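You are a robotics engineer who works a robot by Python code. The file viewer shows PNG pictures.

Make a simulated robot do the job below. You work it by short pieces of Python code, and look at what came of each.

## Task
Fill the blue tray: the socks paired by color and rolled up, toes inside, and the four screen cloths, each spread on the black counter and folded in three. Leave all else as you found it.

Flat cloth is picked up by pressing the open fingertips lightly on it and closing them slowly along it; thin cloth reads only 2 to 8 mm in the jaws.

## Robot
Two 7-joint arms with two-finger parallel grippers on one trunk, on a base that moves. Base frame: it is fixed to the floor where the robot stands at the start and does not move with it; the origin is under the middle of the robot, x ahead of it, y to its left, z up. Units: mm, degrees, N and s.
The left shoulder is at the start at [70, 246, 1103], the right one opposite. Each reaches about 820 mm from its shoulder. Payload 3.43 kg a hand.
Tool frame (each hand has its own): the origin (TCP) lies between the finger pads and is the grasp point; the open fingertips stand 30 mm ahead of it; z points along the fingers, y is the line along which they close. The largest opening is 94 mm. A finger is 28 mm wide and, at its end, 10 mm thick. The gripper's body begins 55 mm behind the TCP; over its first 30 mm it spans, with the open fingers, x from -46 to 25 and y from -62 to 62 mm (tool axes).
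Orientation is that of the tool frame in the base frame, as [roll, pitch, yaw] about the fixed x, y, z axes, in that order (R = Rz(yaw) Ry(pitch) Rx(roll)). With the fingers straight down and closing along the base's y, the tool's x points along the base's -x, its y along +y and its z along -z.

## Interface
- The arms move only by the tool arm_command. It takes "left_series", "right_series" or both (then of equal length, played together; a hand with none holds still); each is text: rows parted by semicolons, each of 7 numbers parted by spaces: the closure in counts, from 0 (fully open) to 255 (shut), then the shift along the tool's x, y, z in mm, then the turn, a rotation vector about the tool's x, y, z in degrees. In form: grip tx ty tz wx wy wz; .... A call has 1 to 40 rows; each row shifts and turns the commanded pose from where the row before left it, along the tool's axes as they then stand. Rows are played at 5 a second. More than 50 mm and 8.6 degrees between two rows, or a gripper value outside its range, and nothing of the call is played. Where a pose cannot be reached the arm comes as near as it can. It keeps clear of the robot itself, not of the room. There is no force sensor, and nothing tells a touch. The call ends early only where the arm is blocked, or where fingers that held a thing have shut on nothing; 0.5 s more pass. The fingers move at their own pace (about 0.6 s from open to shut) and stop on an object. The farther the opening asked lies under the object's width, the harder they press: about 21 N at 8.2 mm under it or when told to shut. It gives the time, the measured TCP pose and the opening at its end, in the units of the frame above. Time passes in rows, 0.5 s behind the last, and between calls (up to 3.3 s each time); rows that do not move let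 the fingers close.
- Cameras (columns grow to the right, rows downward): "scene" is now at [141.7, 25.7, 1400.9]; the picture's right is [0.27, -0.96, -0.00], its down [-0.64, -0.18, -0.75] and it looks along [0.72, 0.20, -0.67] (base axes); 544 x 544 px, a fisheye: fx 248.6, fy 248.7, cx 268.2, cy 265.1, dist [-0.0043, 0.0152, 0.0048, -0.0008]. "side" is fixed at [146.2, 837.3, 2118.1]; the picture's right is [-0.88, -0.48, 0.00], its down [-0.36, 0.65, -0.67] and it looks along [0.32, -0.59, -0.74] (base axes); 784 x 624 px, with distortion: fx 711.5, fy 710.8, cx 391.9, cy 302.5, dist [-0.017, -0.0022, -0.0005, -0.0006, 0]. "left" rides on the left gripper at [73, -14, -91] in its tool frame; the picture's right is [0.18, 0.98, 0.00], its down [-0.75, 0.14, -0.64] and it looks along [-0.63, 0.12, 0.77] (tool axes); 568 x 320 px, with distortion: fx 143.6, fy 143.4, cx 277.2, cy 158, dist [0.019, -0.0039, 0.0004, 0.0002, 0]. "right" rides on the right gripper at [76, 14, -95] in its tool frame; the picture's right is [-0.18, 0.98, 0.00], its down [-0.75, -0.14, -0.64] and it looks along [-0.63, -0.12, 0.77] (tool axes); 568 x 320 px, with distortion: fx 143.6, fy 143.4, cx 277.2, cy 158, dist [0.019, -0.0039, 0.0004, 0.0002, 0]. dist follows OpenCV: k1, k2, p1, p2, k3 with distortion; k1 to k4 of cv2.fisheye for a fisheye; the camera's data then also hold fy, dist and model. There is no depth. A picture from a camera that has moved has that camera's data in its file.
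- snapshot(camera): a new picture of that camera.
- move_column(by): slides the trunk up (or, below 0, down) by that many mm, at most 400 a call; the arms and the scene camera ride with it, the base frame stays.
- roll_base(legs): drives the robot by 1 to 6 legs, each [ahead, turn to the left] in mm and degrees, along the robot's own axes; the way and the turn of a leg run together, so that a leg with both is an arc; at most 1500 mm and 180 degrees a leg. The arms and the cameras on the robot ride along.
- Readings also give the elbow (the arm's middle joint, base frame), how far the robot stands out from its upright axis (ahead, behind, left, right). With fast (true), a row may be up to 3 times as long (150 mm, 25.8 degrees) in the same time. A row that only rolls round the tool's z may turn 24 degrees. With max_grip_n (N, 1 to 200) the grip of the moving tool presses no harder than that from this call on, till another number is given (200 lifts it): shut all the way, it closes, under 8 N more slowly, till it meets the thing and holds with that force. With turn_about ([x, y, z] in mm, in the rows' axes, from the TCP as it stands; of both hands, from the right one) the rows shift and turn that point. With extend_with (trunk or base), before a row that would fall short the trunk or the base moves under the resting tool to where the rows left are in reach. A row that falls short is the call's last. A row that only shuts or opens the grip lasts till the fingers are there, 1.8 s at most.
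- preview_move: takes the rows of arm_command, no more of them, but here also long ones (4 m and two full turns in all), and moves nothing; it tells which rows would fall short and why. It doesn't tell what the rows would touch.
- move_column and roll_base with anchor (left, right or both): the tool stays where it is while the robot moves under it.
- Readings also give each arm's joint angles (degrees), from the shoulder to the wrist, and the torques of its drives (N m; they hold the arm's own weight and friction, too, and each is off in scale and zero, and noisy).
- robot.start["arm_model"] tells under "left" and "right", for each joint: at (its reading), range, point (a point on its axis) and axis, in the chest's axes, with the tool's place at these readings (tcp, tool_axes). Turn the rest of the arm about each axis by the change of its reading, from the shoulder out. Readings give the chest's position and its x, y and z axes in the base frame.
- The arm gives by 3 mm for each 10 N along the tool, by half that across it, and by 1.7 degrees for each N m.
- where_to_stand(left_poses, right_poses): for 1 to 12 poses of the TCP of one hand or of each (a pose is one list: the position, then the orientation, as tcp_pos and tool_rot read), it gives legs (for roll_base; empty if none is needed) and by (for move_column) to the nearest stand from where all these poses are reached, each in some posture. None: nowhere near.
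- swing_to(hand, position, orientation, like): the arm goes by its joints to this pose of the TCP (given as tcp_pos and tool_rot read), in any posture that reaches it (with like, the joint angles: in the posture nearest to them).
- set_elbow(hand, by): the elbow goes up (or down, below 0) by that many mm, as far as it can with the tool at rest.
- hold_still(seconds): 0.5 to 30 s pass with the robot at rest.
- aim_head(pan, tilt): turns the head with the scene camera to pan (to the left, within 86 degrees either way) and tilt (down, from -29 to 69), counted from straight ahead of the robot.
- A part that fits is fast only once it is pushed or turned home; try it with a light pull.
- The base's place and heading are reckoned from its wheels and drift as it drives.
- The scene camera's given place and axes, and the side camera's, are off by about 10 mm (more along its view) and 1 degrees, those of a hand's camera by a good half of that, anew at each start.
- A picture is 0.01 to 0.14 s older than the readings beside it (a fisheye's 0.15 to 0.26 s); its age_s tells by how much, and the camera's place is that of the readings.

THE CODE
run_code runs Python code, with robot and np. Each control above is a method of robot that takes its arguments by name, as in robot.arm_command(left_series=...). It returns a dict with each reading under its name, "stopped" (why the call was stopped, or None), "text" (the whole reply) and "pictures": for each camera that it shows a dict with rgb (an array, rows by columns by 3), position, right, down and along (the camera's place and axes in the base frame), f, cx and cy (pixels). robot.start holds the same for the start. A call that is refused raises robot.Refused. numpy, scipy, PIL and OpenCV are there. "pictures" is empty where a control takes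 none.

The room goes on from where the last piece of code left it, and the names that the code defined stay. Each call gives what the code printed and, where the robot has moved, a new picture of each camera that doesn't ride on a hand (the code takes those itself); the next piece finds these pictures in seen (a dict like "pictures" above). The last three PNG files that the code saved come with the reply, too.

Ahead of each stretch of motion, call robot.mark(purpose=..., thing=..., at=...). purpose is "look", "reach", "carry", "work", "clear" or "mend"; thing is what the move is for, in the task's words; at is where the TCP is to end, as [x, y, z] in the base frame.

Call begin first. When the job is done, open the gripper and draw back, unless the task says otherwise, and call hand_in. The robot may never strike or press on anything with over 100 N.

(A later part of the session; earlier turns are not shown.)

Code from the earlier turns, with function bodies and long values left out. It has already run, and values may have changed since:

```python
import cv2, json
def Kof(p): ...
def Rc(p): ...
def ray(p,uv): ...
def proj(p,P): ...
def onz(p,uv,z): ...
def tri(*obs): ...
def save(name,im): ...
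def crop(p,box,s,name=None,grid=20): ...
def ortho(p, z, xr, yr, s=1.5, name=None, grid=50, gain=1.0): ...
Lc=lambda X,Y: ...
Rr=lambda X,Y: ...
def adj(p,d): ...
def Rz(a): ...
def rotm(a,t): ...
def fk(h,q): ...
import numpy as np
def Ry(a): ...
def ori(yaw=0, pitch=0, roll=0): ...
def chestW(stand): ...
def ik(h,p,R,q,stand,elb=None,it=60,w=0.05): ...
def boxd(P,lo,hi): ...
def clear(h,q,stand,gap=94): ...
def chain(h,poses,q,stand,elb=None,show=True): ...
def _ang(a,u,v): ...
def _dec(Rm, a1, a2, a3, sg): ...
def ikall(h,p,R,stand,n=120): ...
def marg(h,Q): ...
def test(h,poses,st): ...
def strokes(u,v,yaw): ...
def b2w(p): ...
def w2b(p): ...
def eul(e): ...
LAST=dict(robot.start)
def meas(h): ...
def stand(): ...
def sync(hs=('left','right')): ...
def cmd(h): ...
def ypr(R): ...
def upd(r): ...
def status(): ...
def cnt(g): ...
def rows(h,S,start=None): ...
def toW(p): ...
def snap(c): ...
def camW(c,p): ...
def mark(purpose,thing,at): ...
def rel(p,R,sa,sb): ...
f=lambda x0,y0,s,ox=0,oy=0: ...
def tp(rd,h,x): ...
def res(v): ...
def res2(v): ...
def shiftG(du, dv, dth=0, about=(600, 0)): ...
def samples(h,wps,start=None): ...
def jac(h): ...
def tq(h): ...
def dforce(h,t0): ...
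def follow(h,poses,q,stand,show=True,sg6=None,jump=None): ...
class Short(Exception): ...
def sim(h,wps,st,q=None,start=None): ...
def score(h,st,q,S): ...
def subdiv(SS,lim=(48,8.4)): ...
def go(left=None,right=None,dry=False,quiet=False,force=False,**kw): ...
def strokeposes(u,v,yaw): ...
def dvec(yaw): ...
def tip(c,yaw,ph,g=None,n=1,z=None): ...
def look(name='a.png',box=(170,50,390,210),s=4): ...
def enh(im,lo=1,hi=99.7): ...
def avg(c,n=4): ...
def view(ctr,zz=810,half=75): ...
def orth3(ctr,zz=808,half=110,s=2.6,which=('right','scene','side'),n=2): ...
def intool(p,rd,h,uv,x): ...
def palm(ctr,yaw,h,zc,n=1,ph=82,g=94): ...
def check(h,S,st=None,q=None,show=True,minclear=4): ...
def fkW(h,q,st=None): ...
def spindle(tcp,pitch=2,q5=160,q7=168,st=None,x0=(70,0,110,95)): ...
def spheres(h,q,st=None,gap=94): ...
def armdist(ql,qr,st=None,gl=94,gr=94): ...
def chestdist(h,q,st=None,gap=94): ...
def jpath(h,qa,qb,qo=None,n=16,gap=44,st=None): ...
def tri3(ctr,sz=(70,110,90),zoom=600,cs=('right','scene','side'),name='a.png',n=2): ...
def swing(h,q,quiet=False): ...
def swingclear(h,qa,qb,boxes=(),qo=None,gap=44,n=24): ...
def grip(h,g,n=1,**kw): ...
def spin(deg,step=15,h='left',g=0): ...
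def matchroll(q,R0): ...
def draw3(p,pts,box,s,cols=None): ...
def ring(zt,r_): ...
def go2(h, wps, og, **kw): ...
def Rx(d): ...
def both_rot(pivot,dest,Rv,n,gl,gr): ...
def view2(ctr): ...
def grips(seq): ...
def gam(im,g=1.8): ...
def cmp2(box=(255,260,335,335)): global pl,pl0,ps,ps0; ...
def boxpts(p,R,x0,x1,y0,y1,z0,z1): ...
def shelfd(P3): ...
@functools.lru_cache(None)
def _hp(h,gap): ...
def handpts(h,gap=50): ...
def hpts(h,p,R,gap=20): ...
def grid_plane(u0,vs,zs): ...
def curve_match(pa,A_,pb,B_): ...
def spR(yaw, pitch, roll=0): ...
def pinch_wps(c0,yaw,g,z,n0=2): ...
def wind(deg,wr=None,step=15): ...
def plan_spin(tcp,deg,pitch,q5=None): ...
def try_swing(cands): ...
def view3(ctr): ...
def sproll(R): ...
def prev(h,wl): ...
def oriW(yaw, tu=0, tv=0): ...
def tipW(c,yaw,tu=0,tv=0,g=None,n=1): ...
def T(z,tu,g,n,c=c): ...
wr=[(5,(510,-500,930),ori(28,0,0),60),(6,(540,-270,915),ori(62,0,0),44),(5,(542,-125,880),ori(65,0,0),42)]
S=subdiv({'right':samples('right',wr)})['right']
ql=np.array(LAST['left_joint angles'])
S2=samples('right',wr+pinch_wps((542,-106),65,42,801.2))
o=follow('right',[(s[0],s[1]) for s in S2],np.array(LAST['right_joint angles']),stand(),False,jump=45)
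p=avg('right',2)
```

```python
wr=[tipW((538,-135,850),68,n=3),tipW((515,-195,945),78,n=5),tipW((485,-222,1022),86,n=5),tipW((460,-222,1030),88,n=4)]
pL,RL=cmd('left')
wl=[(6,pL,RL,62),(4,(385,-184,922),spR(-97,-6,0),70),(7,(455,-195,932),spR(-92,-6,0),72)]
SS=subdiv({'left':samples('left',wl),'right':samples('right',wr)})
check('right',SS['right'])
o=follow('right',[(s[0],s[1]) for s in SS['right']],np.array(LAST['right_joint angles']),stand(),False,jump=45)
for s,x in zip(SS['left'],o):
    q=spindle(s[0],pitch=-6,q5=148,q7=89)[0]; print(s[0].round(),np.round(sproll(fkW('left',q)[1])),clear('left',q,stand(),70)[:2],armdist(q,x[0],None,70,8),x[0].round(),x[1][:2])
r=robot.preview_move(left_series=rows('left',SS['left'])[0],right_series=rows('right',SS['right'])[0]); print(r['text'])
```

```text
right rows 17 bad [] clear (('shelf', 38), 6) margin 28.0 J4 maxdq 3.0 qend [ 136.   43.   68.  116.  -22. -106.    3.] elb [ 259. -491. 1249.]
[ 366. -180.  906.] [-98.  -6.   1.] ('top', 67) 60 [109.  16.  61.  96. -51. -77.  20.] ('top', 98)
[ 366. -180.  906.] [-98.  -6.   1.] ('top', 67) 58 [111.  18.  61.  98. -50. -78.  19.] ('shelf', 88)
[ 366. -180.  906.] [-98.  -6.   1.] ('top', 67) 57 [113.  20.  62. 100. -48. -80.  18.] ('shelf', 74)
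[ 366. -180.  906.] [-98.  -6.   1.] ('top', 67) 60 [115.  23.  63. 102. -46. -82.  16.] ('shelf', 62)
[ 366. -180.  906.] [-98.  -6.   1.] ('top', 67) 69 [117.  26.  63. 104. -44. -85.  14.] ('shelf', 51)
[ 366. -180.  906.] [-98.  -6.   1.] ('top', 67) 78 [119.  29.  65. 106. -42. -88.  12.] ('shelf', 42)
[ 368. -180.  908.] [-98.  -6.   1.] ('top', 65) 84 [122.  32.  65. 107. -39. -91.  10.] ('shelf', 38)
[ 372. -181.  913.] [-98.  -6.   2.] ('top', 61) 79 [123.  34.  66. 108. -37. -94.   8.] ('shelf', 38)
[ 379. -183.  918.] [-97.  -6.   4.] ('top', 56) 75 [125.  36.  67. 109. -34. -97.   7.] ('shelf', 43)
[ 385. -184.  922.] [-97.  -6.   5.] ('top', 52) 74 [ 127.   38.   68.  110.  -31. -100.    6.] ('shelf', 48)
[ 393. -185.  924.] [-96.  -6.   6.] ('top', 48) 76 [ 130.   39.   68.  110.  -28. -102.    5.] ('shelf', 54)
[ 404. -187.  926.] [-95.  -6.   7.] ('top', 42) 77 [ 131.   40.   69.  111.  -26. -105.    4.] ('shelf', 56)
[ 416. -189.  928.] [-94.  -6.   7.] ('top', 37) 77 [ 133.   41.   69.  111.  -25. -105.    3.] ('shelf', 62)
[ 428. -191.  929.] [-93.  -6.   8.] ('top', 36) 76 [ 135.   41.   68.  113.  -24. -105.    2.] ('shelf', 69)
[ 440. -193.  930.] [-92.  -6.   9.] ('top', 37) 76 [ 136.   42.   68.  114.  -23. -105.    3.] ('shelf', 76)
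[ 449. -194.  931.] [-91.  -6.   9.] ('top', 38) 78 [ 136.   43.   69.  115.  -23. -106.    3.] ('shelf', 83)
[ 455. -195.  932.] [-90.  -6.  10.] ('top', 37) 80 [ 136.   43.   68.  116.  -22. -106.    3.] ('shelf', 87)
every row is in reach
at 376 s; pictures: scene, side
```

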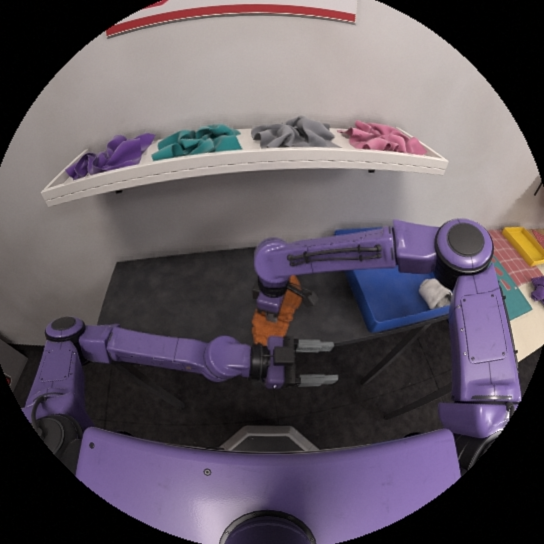

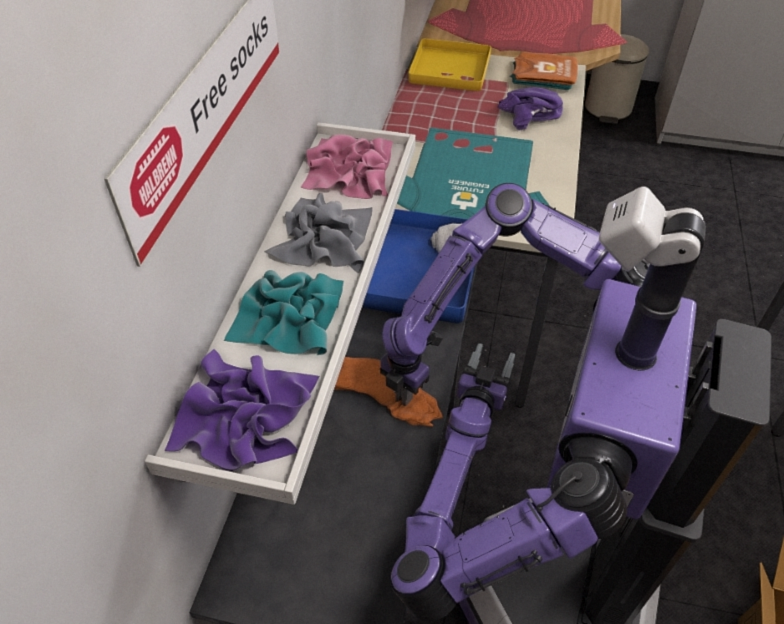

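```python
mark('carry','orange socks (toes into the left jaws)',(455,-222,996))
go(right=[tipW((538,-135,850),68,n=3),tipW((512,-198,945),79,n=6)])
P=tri3(np.array([510,-195,900.]),sz=(130,130,80),zoom=620,cs=('right','left','side'))
```

```text
t 378.1 stand [  84.   -38.5   -7.9 1089.5]
left [ 366.2 -180.   905.9] ypr [-98.   83.9   0.8] gap 60.2 dcmd [ 0.2  0.  -0.2] q [ 62.  42.  83. 129. 148.  -0.  89.] ('top', 67, array([415., 338., 977.]))
right [ 511.9 -198.3  974.3] ypr [79.3 -0.1 -0.3] gap 5.1 dcmd [-0.1 -0.3 -0.7] q [124.  35.  66. 110. -38. -94.   7.] ('shelf', 42, array([ 314., -464., 1219.]))
at 380 s; pictures: scene, side, a.png
```

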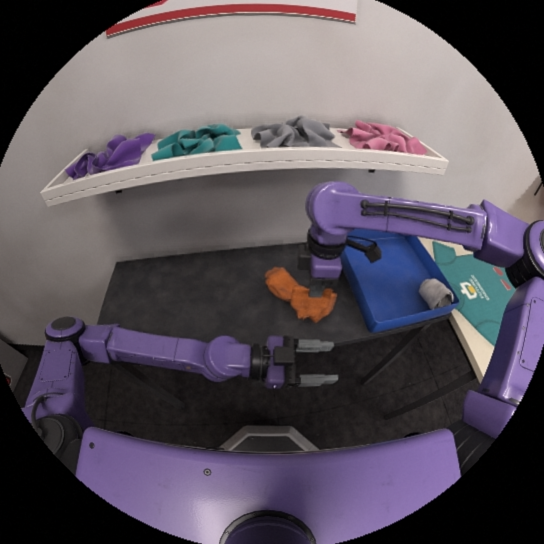

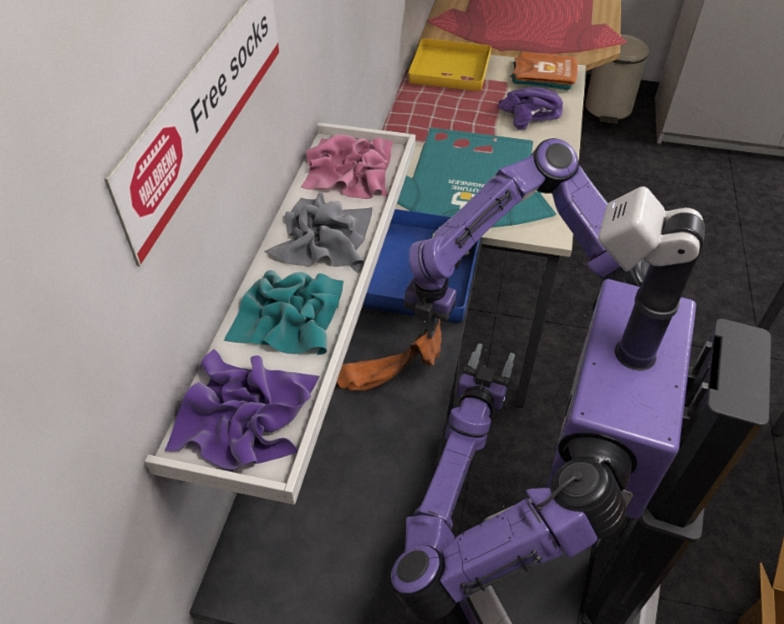

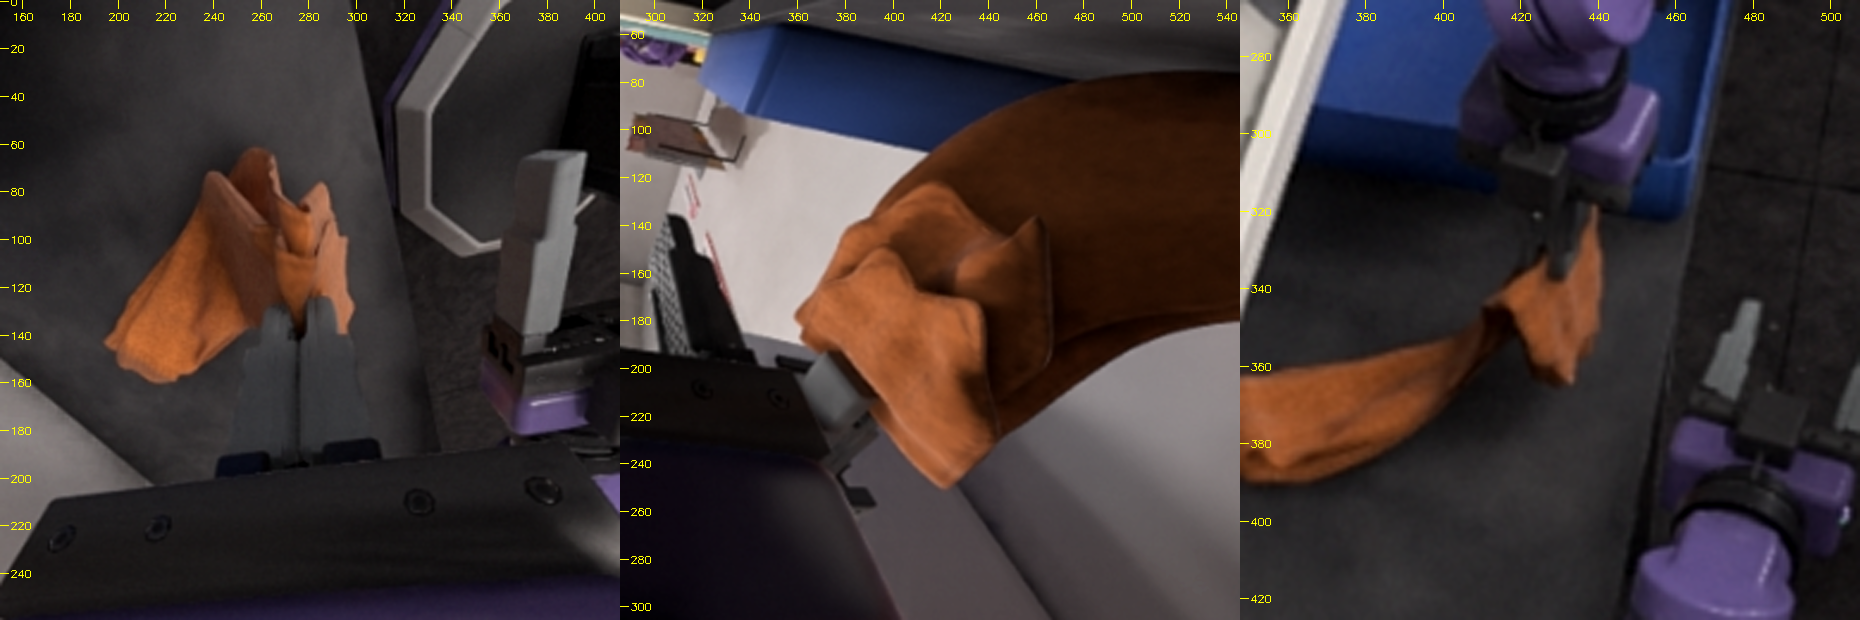

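```python
pl2=P['left']; sc=avg('scene',4); sd=P['side']; pr_=P['right']
save('a.png',np.hstack([enh(crop(pl2,(340,100,500,260),4),.5,99.9),enh(crop(sc,(285,275,349,339),10),.5,99.9),enh(crop(sd,(400,315,464,379),10),.5,99.9)[:, :600]]))
for nm,uv in [('topA',(423,249)),('topB',(437,175)),('botA',(462,198)),('botB',(457,137)),('topSole',(398,150)),('botSole',(422,123))]:
    o,d=ray(pl2,uv) if isinstance(ray(pl2,uv),tuple) else (pl2['position'],ray(pl2,uv))
    d=np.array(d).ravel(); o=np.array(o).ravel()
    print(nm,[(o+d*(uu-o[0])/d[0]).round() for uu in (470,485,500)])
```

```text
topA [array([ 470., -123.,  909.]), array([ 485., -131.,  921.]), array([ 500., -139.,  933.])]
topB [array([ 470., -149.,  871.]), array([ 485., -162.,  877.]), array([ 500., -174.,  883.])]
botA [array([ 470., -132.,  872.]), array([ 485., -142.,  879.]), array([ 500., -151.,  885.])]
botB [array([ 470., -158.,  848.]), array([ 485., -171.,  851.]), array([ 500., -185.,  854.])]
topSole [array([ 470., -187.,  875.]), array([ 485., -205.,  881.]), array([ 500., -223.,  888.])]
botSole [array([ 470., -185.,  849.]), array([ 485., -203.,  852.]), array([ 500., -220.,  855.])]
at 380 s; pictures: a.png
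```

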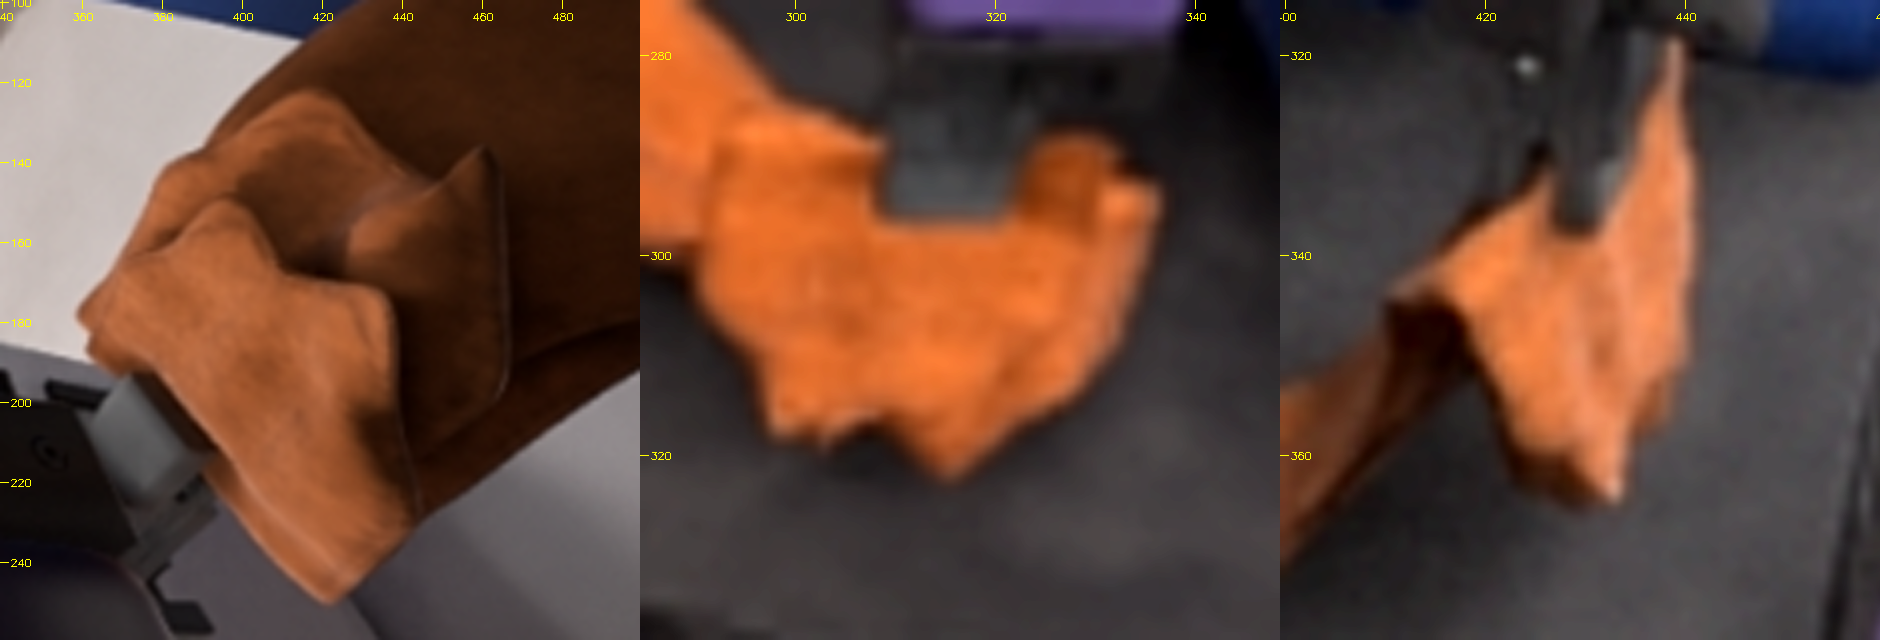

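```python
wr=[tipW((492,-218,1010),86,n=4),tipW((470,-223,1030),90,n=5),tipW((462,-223,1015),90,n=2),tipW((459,-223,962),90,n=4)]
pL,RL=cmd('left')
wl=[(3,(380,-183,920),spR(-97,-6,0),70),(6,(452,-195,932),spR(-90,-6,0),72),(6,(452,-195,932),spR(-90,-6,0),72)]
SS=subdiv({'left':samples('left',wl),'right':samples('right',wr)})
check('right',SS['right'])
r=robot.preview_move(left_series=rows('left',SS['left'])[0],right_series=rows('right',SS['right'])[0]); print(r['text'])
go(left=wl,right=wr,force=True)
P=tri3(np.array([455,-215,935.]),sz=(100,120,60),zoom=620,cs=('right','left','side'))
```

```text
right rows 15 bad [] clear (('shelf', 44), 0) margin 23.0 J4 maxdq 3.0 qend [ 124.   46.   71.  121.  -35. -101.    3.] elb [ 279. -505. 1206.]
every row is in reach
t 383.0 stand [  84.   -38.4   -7.9 1089.2]
left [ 452.3 -194.9  931.4] ypr [-90.2  84.   -0.3] gap 70.2 dcmd [ 0.3  0.1 -0.6] q [ 68.  40.  86. 121. 152.  -1.  95.] ('top', 37, array([431., 326., 998.]))
right [ 459.2 -223.3  990.7] ypr [90.1 -0.2 -0.1] gap 5.1 dcmd [ 0.2 -0.3 -1.3] q [128.  45.  68. 122. -35. -98.   1.] ('shelf', 93, array([ 276., -502., 1216.]))
at 383 s; pictures: scene, side, a.png
```

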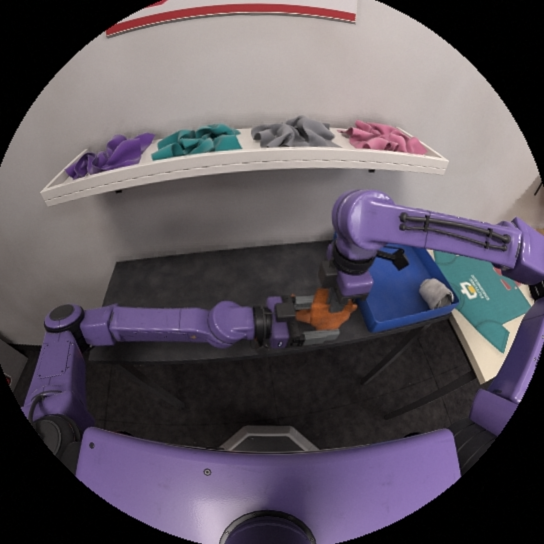

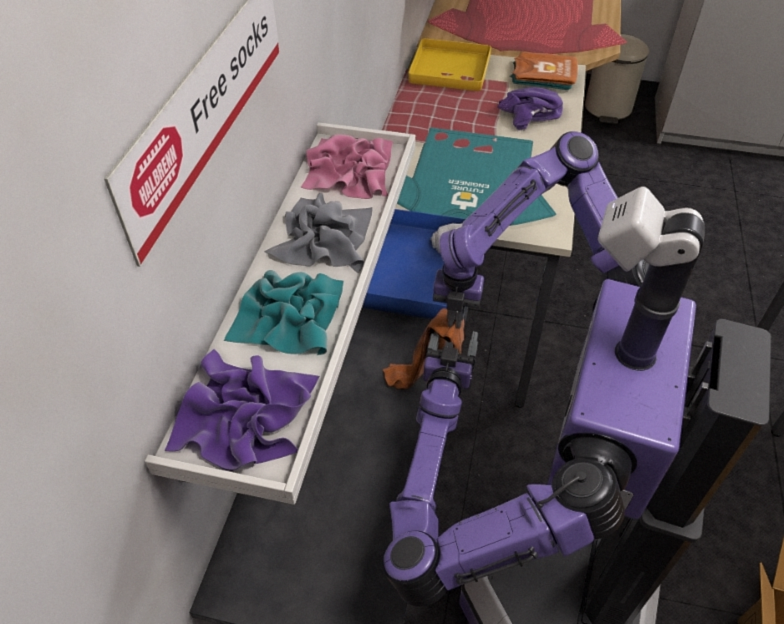

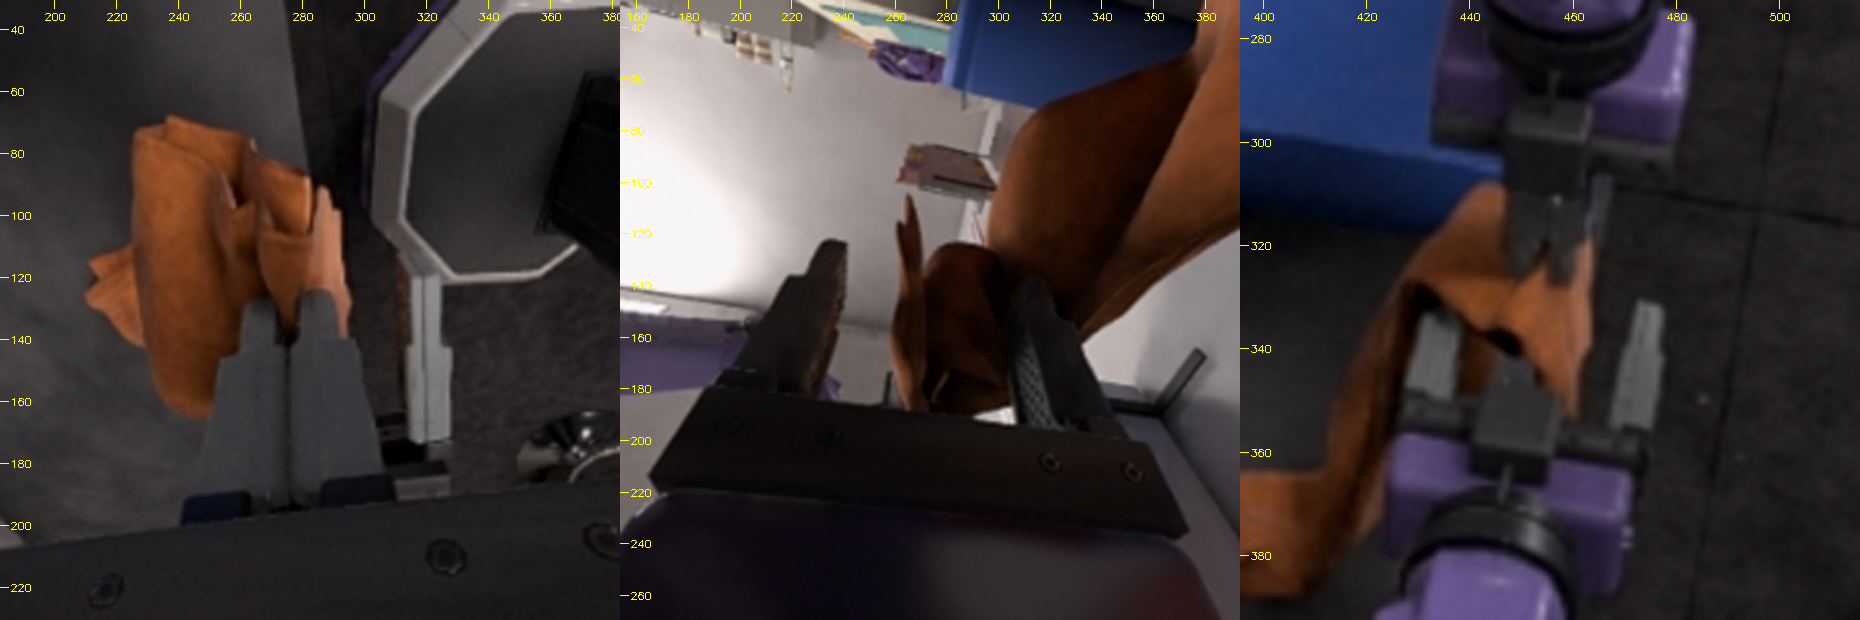

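```python
def orthoU(p,u,vr,zr,s=4,grid=20):
    vs=np.arange(vr[1],vr[0],-1/s); zs=np.arange(zr[1],zr[0],-1/s); Z,V=np.meshgrid(zs,vs,indexing='ij')
    uv=np.nan_to_num(proj(p,np.c_[np.full(Z.size,u),V.ravel(),Z.ravel()]),nan=-10).astype(np.float32).reshape(Z.shape+(2,))
    im=enh(cv2.remap(p['rgb'],uv[...,0],uv[...,1],cv2.INTER_CUBIC),.5,99.9); ov=im.copy()
    for z in range(int(-(-zr[0]//grid)*grid),int(zr[1]),grid): r=int((zr[1]-z)*s); cv2.line(ov,(0,r),(im.shape[1],r),(255,255,0),1)
    for v in range(int(-(-vr[0]//grid)*grid),int(vr[1]),grid): c=int((vr[1]-v)*s); cv2.line(ov,(c,0),(c,im.shape[0]),(255,255,0),1)
    im=cv2.addWeighted(im,.75,ov,.25,0)
    for z in range(int(-(-zr[0]//grid)*grid),int(zr[1]),grid): cv2.putText(im,str(z),(2,int((zr[1]-z)*s)-2),0,.4,(0,255,255),1)
    for v in range(int(-(-vr[0]//grid)*grid),int(vr[1]),grid): cv2.putText(im,str(v),(int((vr[1]-v)*s)+2,12),0,.4,(0,255,255),1)
    return im
sc=avg('scene',4)
save('a.png',np.hstack([orthoU(sc,447,(-300,-120),(830,1010)),enh(crop(sc,(280,270,370,360),8),.5,99.9)]))
```

```text
at 383 s; pictures: a.png
```

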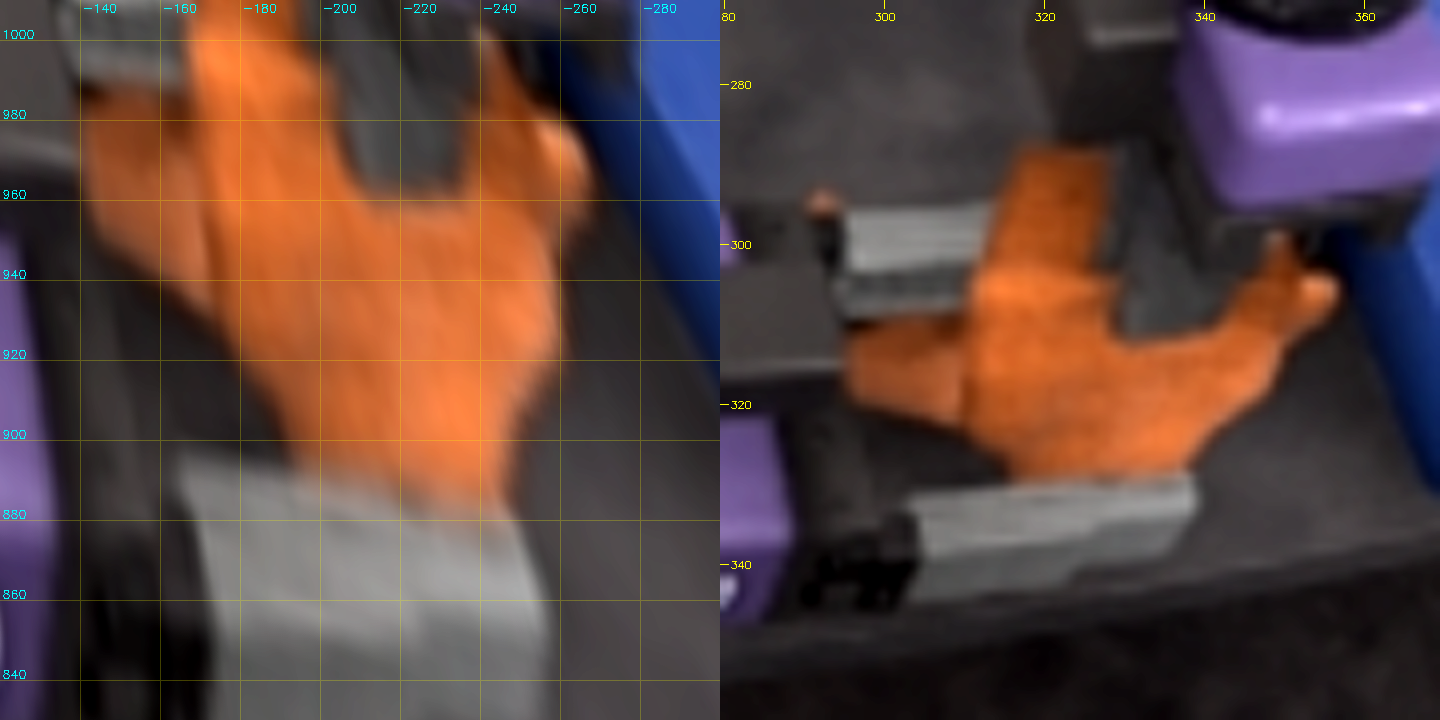

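```python
mark('reach','orange socks (toes)',(452,-195,932))
pL,RL=cmd('left')
go(left=[(1,pL,RL,66),(5,pL,RL,0),(2,pL,RL,0)],right=[tipW((458,-227,961),90,n=2),tipW((456,-227,960),90,n=6)],force=True)
P=tri3(np.array([455,-215,935.]),sz=(100,120,50),zoom=620,cs=('right','left','scene'))
```

```text
t 385.8 stand [  84.   -38.4   -7.9 1089.2]
left [ 452.3 -194.9  931.4] ypr [-90.1  84.   -0.3] gap 8.9 dcmd [ 0.3  0.1 -0.6] q [ 68.  40.  86. 121. 153.  -1.  95.] ('top', 37, array([431., 326., 998.]))
right [ 456.6 -227.5  989.4] ypr [90.1 -0.2 -0.1] gap 5.1 dcmd [ 0.6 -0.5 -0.6] q [128.  46.  67. 122. -36. -98.   1.] ('shelf', 96, array([ 272., -505., 1215.]))
at 388 s; pictures: scene, side, a.png
```

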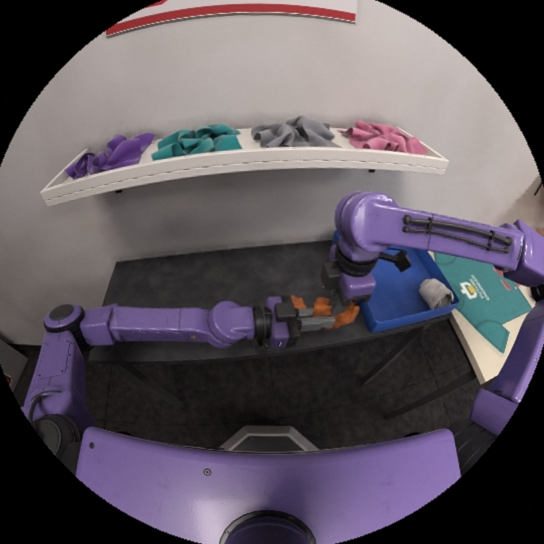

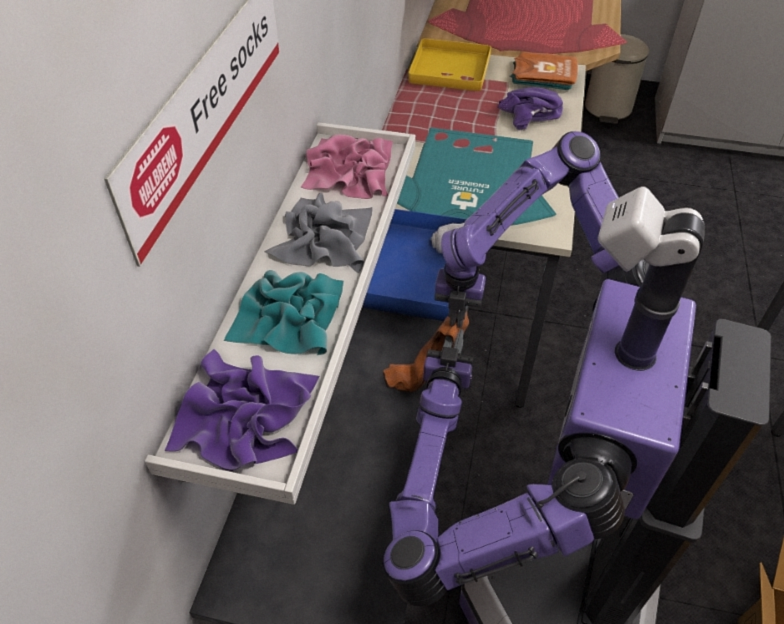

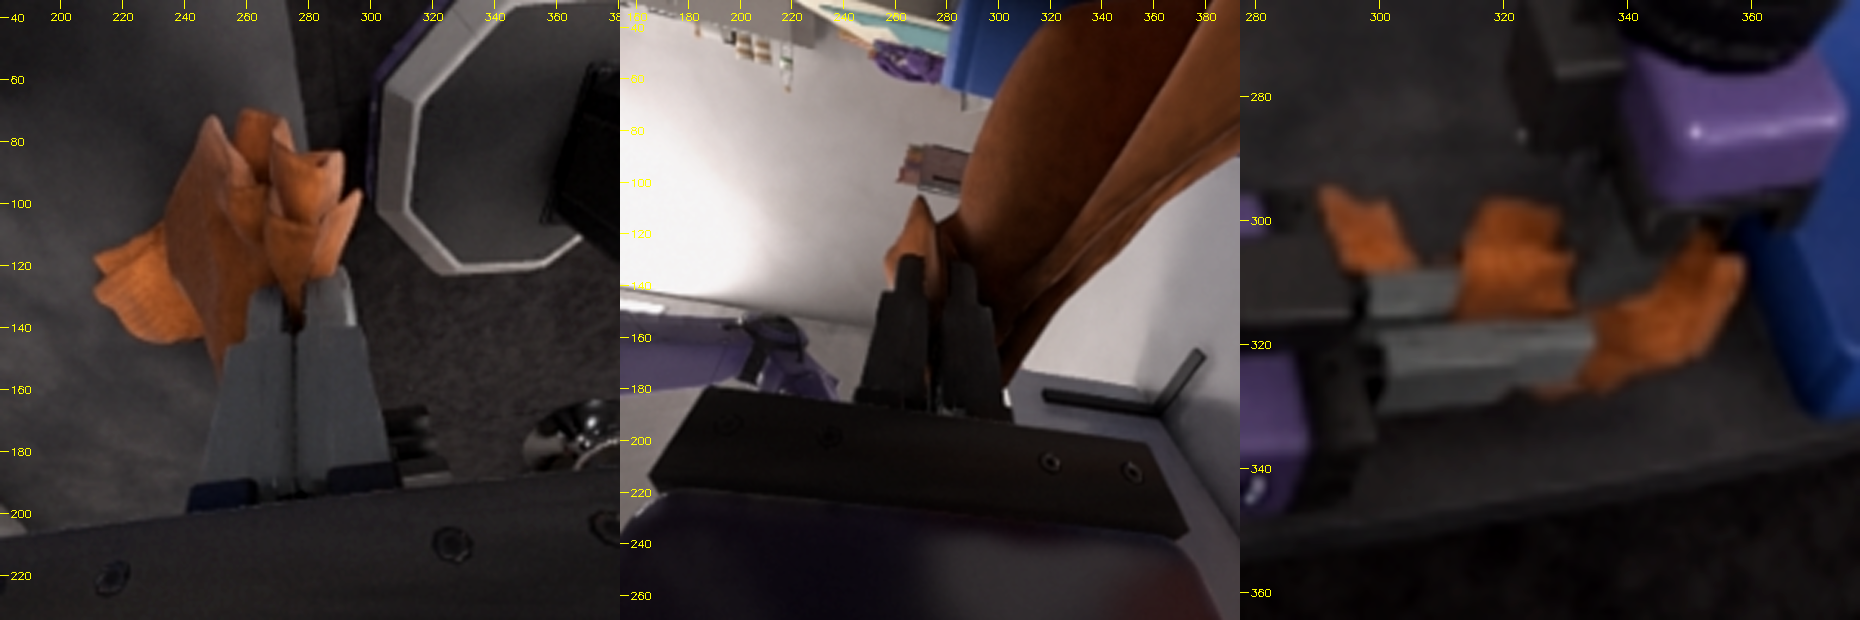

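```python
mark('reach','orange socks (cuffs, to guide the band)',(540,-170,833))
pL,RL=cmd('left')
wl=[(4,pL,RL,0),(7,(385,-188,922),spR(-96,-6,0),0),(2,(378,-187,918),spR(-97,-6,0),0)]
wr=[tipW((457,-227,963),90,g=30,n=2),tipW((462,-227,990),90,g=40,n=2),tipW((505,-222,985),94,g=40,n=5),tipW((535,-210,930),100,g=40,n=4)]
SS=subdiv({'left':samples('left',wl),'right':samples('right',wr)})
check('right',SS['right'])
r=robot.preview_move(left_series=rows('left',SS['left'])[0],right_series=rows('right',SS['right'])[0]); print(r['text'])
go(left=wl,right=wr,force=True)
P=tri3(np.array([480,-180,860.]),sz=(130,70,70),zoom=620,cs=('right','scene','side'))
save('b.png',np.hstack([ortho(P[c],806,(340,700),(-330,-30),s=2,grid=25,gain=1.3) for c in ('right','scene','side')]))
```

```text
right rows 13 bad [] clear (('shelf', 23), 12) margin 22.0 J4 maxdq 3.0 qend [117.  36.  69. 105. -40. -96. -15.] elb [ 325. -468. 1196.]
every row is in reach
t 392.3 stand [  83.7  -38.2   -7.9 1088.8]
left [ 377.6 -186.5  917.8] ypr [-96.9  84.   -0. ] gap 8.6 dcmd [-0.4  0.5 -0.2] q [ 66.  41.  83. 129. 149.  -2.  93.] ('top', 64, array([423., 333., 987.]))
right [ 535.1 -210.5  959.6] ypr [ 1.003e+02 -4.000e-01  1.000e-01] gap 40.2 dcmd [ 0.1 -0.5 -0.4] q [117.  36.  70. 105. -41. -98. -15.] ('shelf', 23, array([ 326., -468., 1192.]))
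at 393 s; pictures: scene, side, a.png, b.png
```

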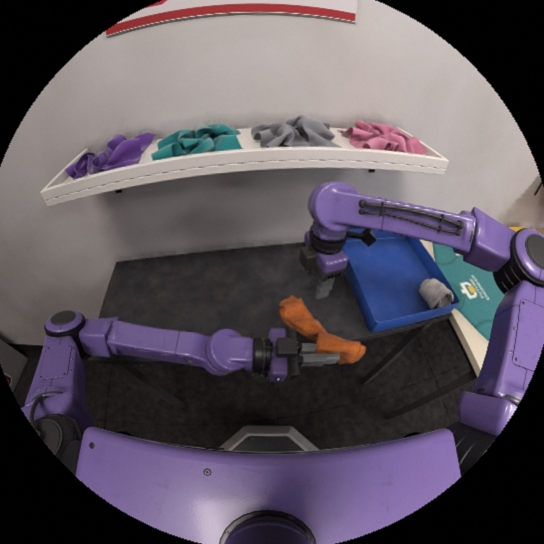

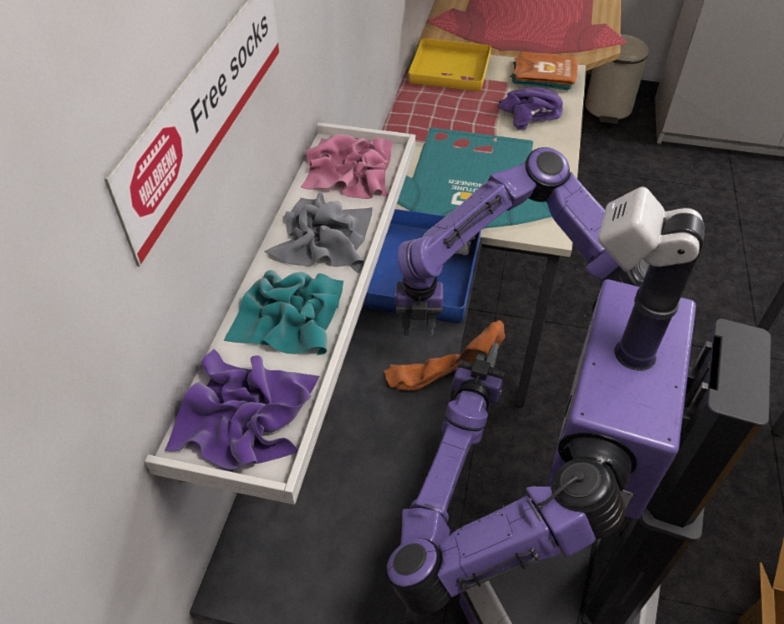

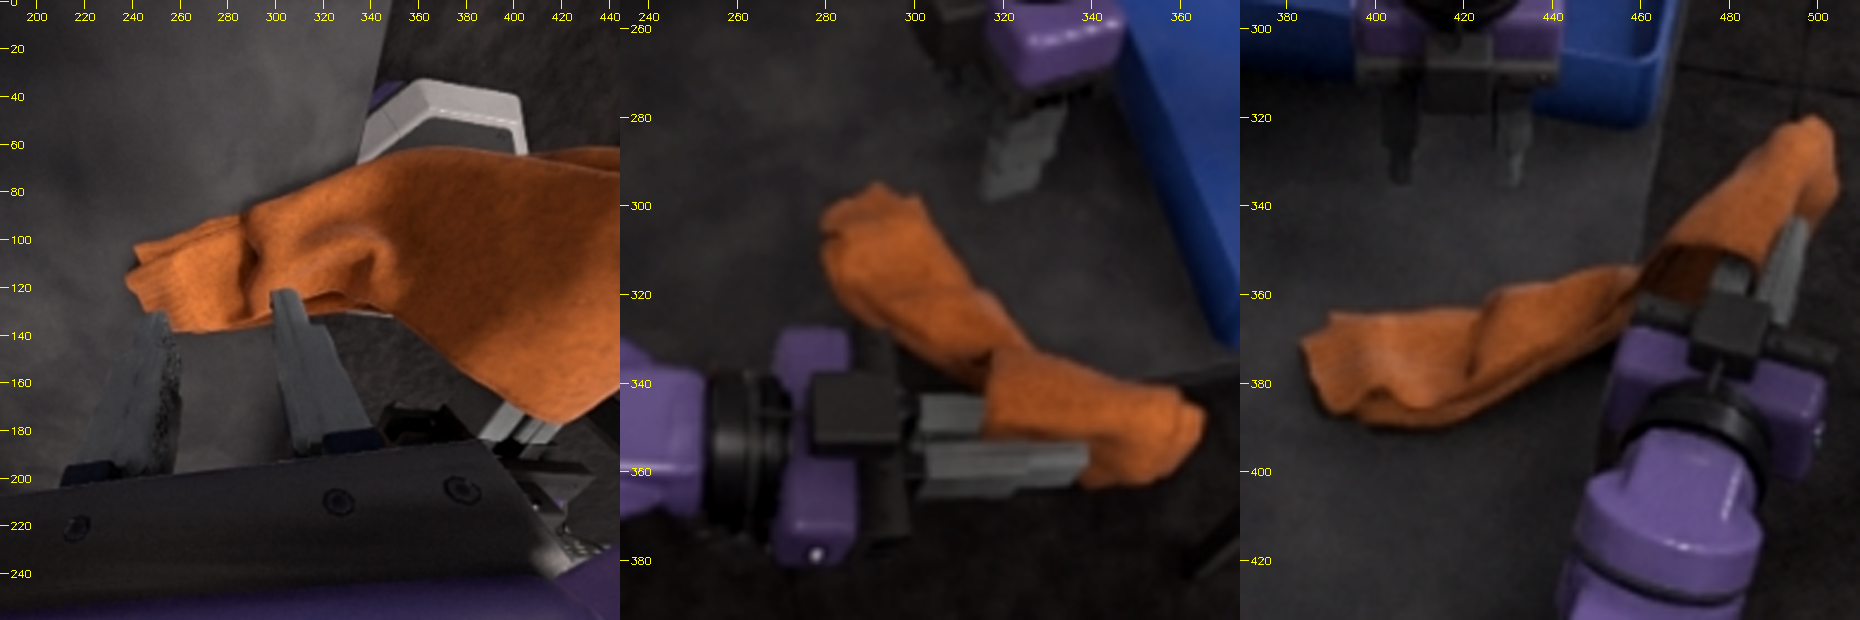

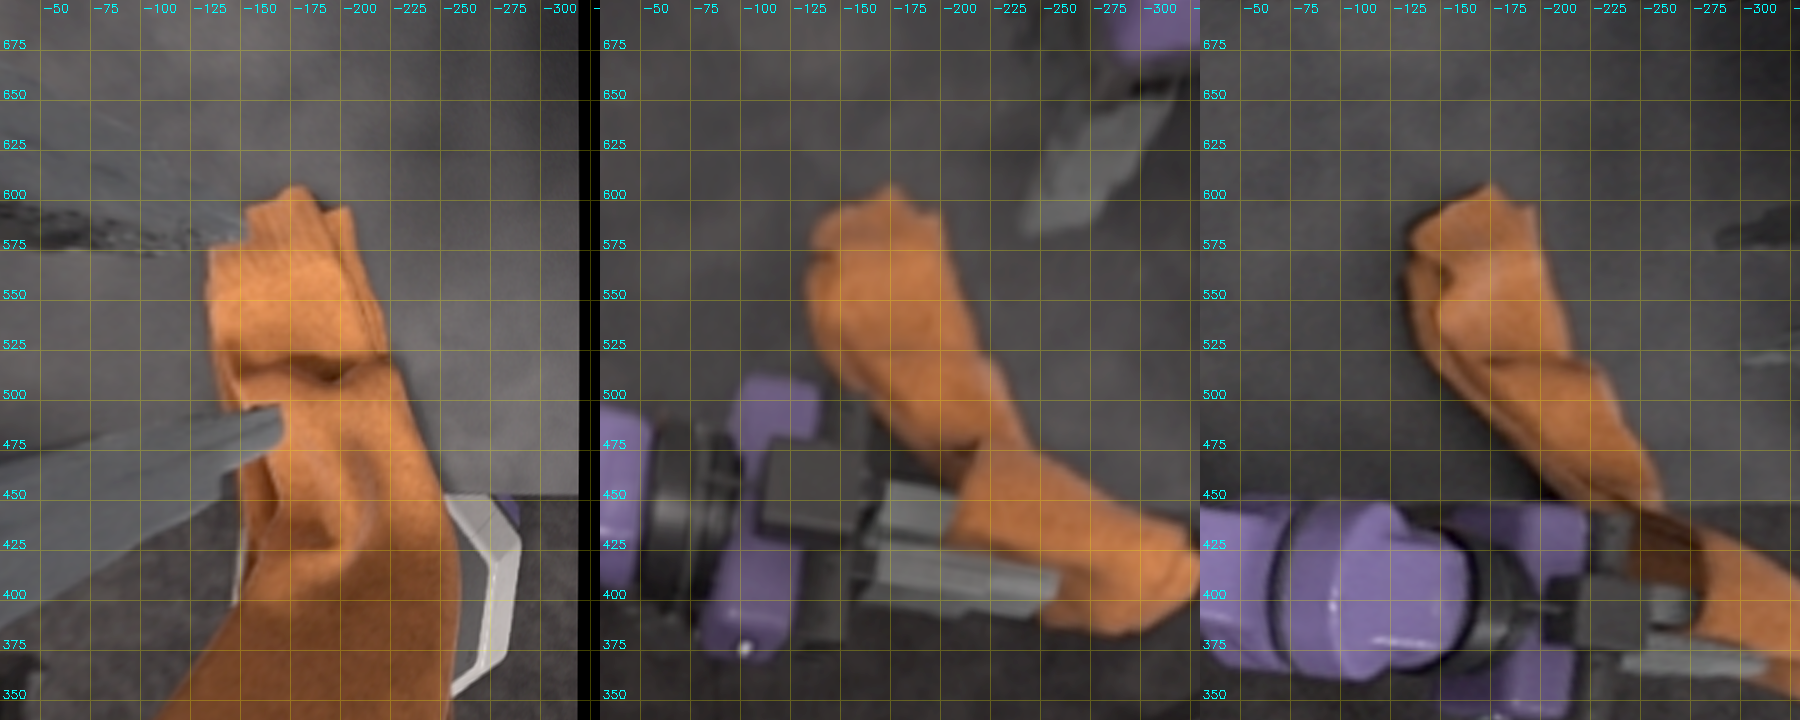

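```python
c=(570,-171)
def T(z,ph,g,n,c=c,yaw=105): return tip(c,yaw,ph,g,n=n,z=z)
wr=[T(880,1,55,2,c=(546,-192),yaw=103),T(826,3,64,3),T(804.5,3.3,64,2),T(801.8,3.3,64,1),T(801.4,3.3,64,1),T(801.6,1.5,14,8),T(802.4,0,0,3),T(803.6,0,0,2)]
go(right=wr,dry=True)
go(right=wr)
p=avg('right',2)
save('a.png',enh(crop(p,(160,20,420,220),4),.5,99.9))
```

```text
right step [29.7  1.6] added 0 right rows 22 bad [] clear (('shelf', 29), 0) margin 40.0 J4 maxdq 4.0 qend [ 98.  26.  70.  94. -58. -87. -22.] elb [ 375. -428. 1117.]
t 397.4 stand [  83.4  -38.1   -7.9 1088.7]
left [ 377.8 -186.4  917.9] ypr [-96.8  84.   -0. ] gap 8.6 dcmd [-0.2  0.6 -0.1] q [ 66.  41.  83. 129. 149.  -2.  93.] ('top', 63, array([423., 333., 987.]))
right [ 570.  -171.7  834.5] ypr [ 1.051e+02 -1.000e-01  1.000e-01] gap 8.1 dcmd [-0.  -0.7  0.9] q [100.  25.  68.  94. -57. -85. -23.] ('top', 87, array([ 375., -425., 1126.]))
at 397 s; pictures: scene, side, a.png
```

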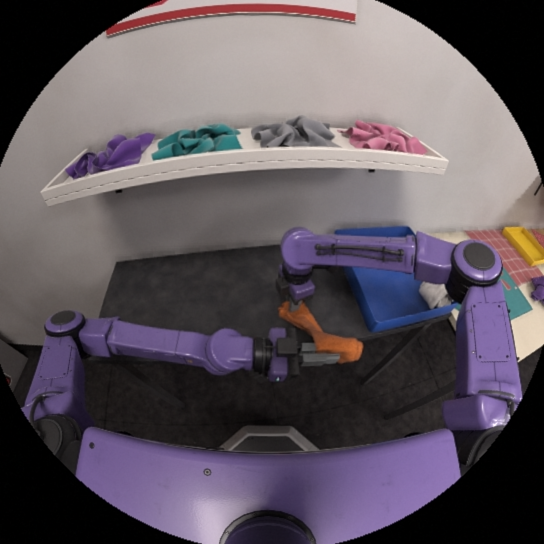

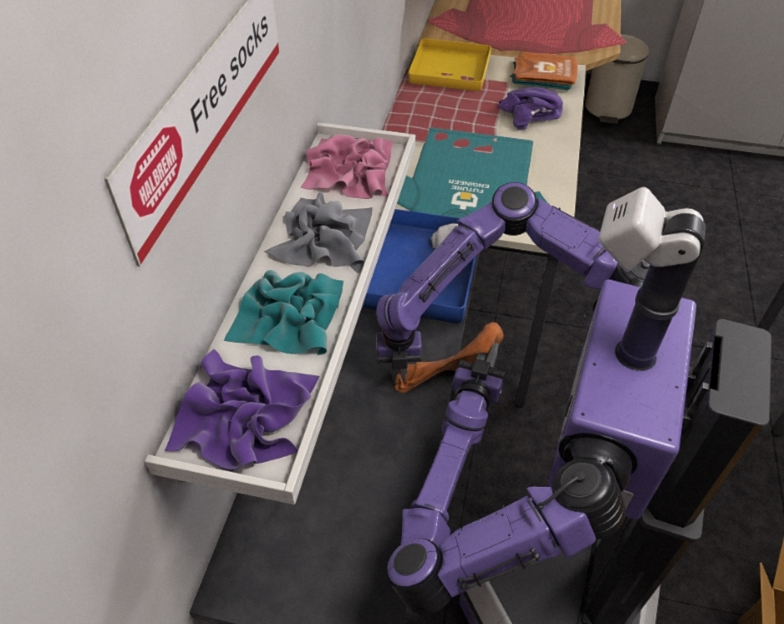

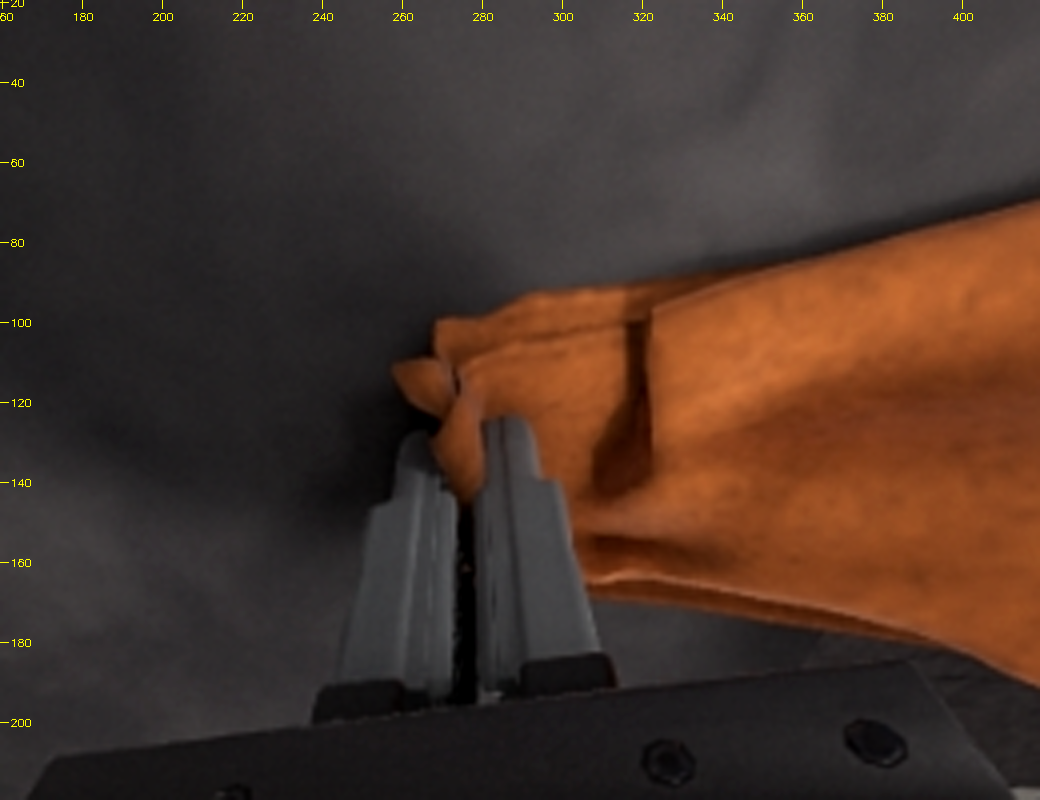

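```python
mark('work','orange socks (roll up from the toes)',(580,-258,930))
wr=[tip((572,-180),103,-4,0,n=2,z=830),tip((584,-230),92,-15,0,n=4,z=885),tip((590,-258),84,-20,0,n=4,z=902)]
go(right=wr,dry=True)
go(right=wr)
P=tri3(np.array([480,-230,910.]),sz=(150,70,75),zoom=620,cs=('right','scene','side'))
save('b.png',np.hstack([ortho(P[c],915,(330,690),(-360,-60),s=2,grid=25,gain=1.3) for c in ('right','scene','side')]))
```

```text
right step [21.2  3.9] added 0 right rows 10 bad [] clear (('shelf', 58), 7) margin 32.0 J4 maxdq 3.0 qend [117.  43.  63. 112. -71. -79.  -1.] elb [ 301. -499. 1181.]
t 400.1 stand [  84.1  -38.4   -7.9 1088.7]
left [ 378.4 -186.7  917.8] ypr [-96.9  84.   -0.1] gap 8.6 dcmd [ 0.4  0.3 -0.2] q [ 66.  41.  83. 129. 149.  -2.  93.] ('top', 63, array([423., 332., 987.]))
right [ 580.2 -257.7  929.4] ypr [ 84.3  -0.2 -20. ] gap 7.8 dcmd [ 0.4 -0.8 -0.8] q [115.  44.  66. 112. -72. -81.  -1.] ('shelf', 62, array([ 302., -502., 1173.]))
at 400 s; pictures: scene, side, a.png, b.png
```

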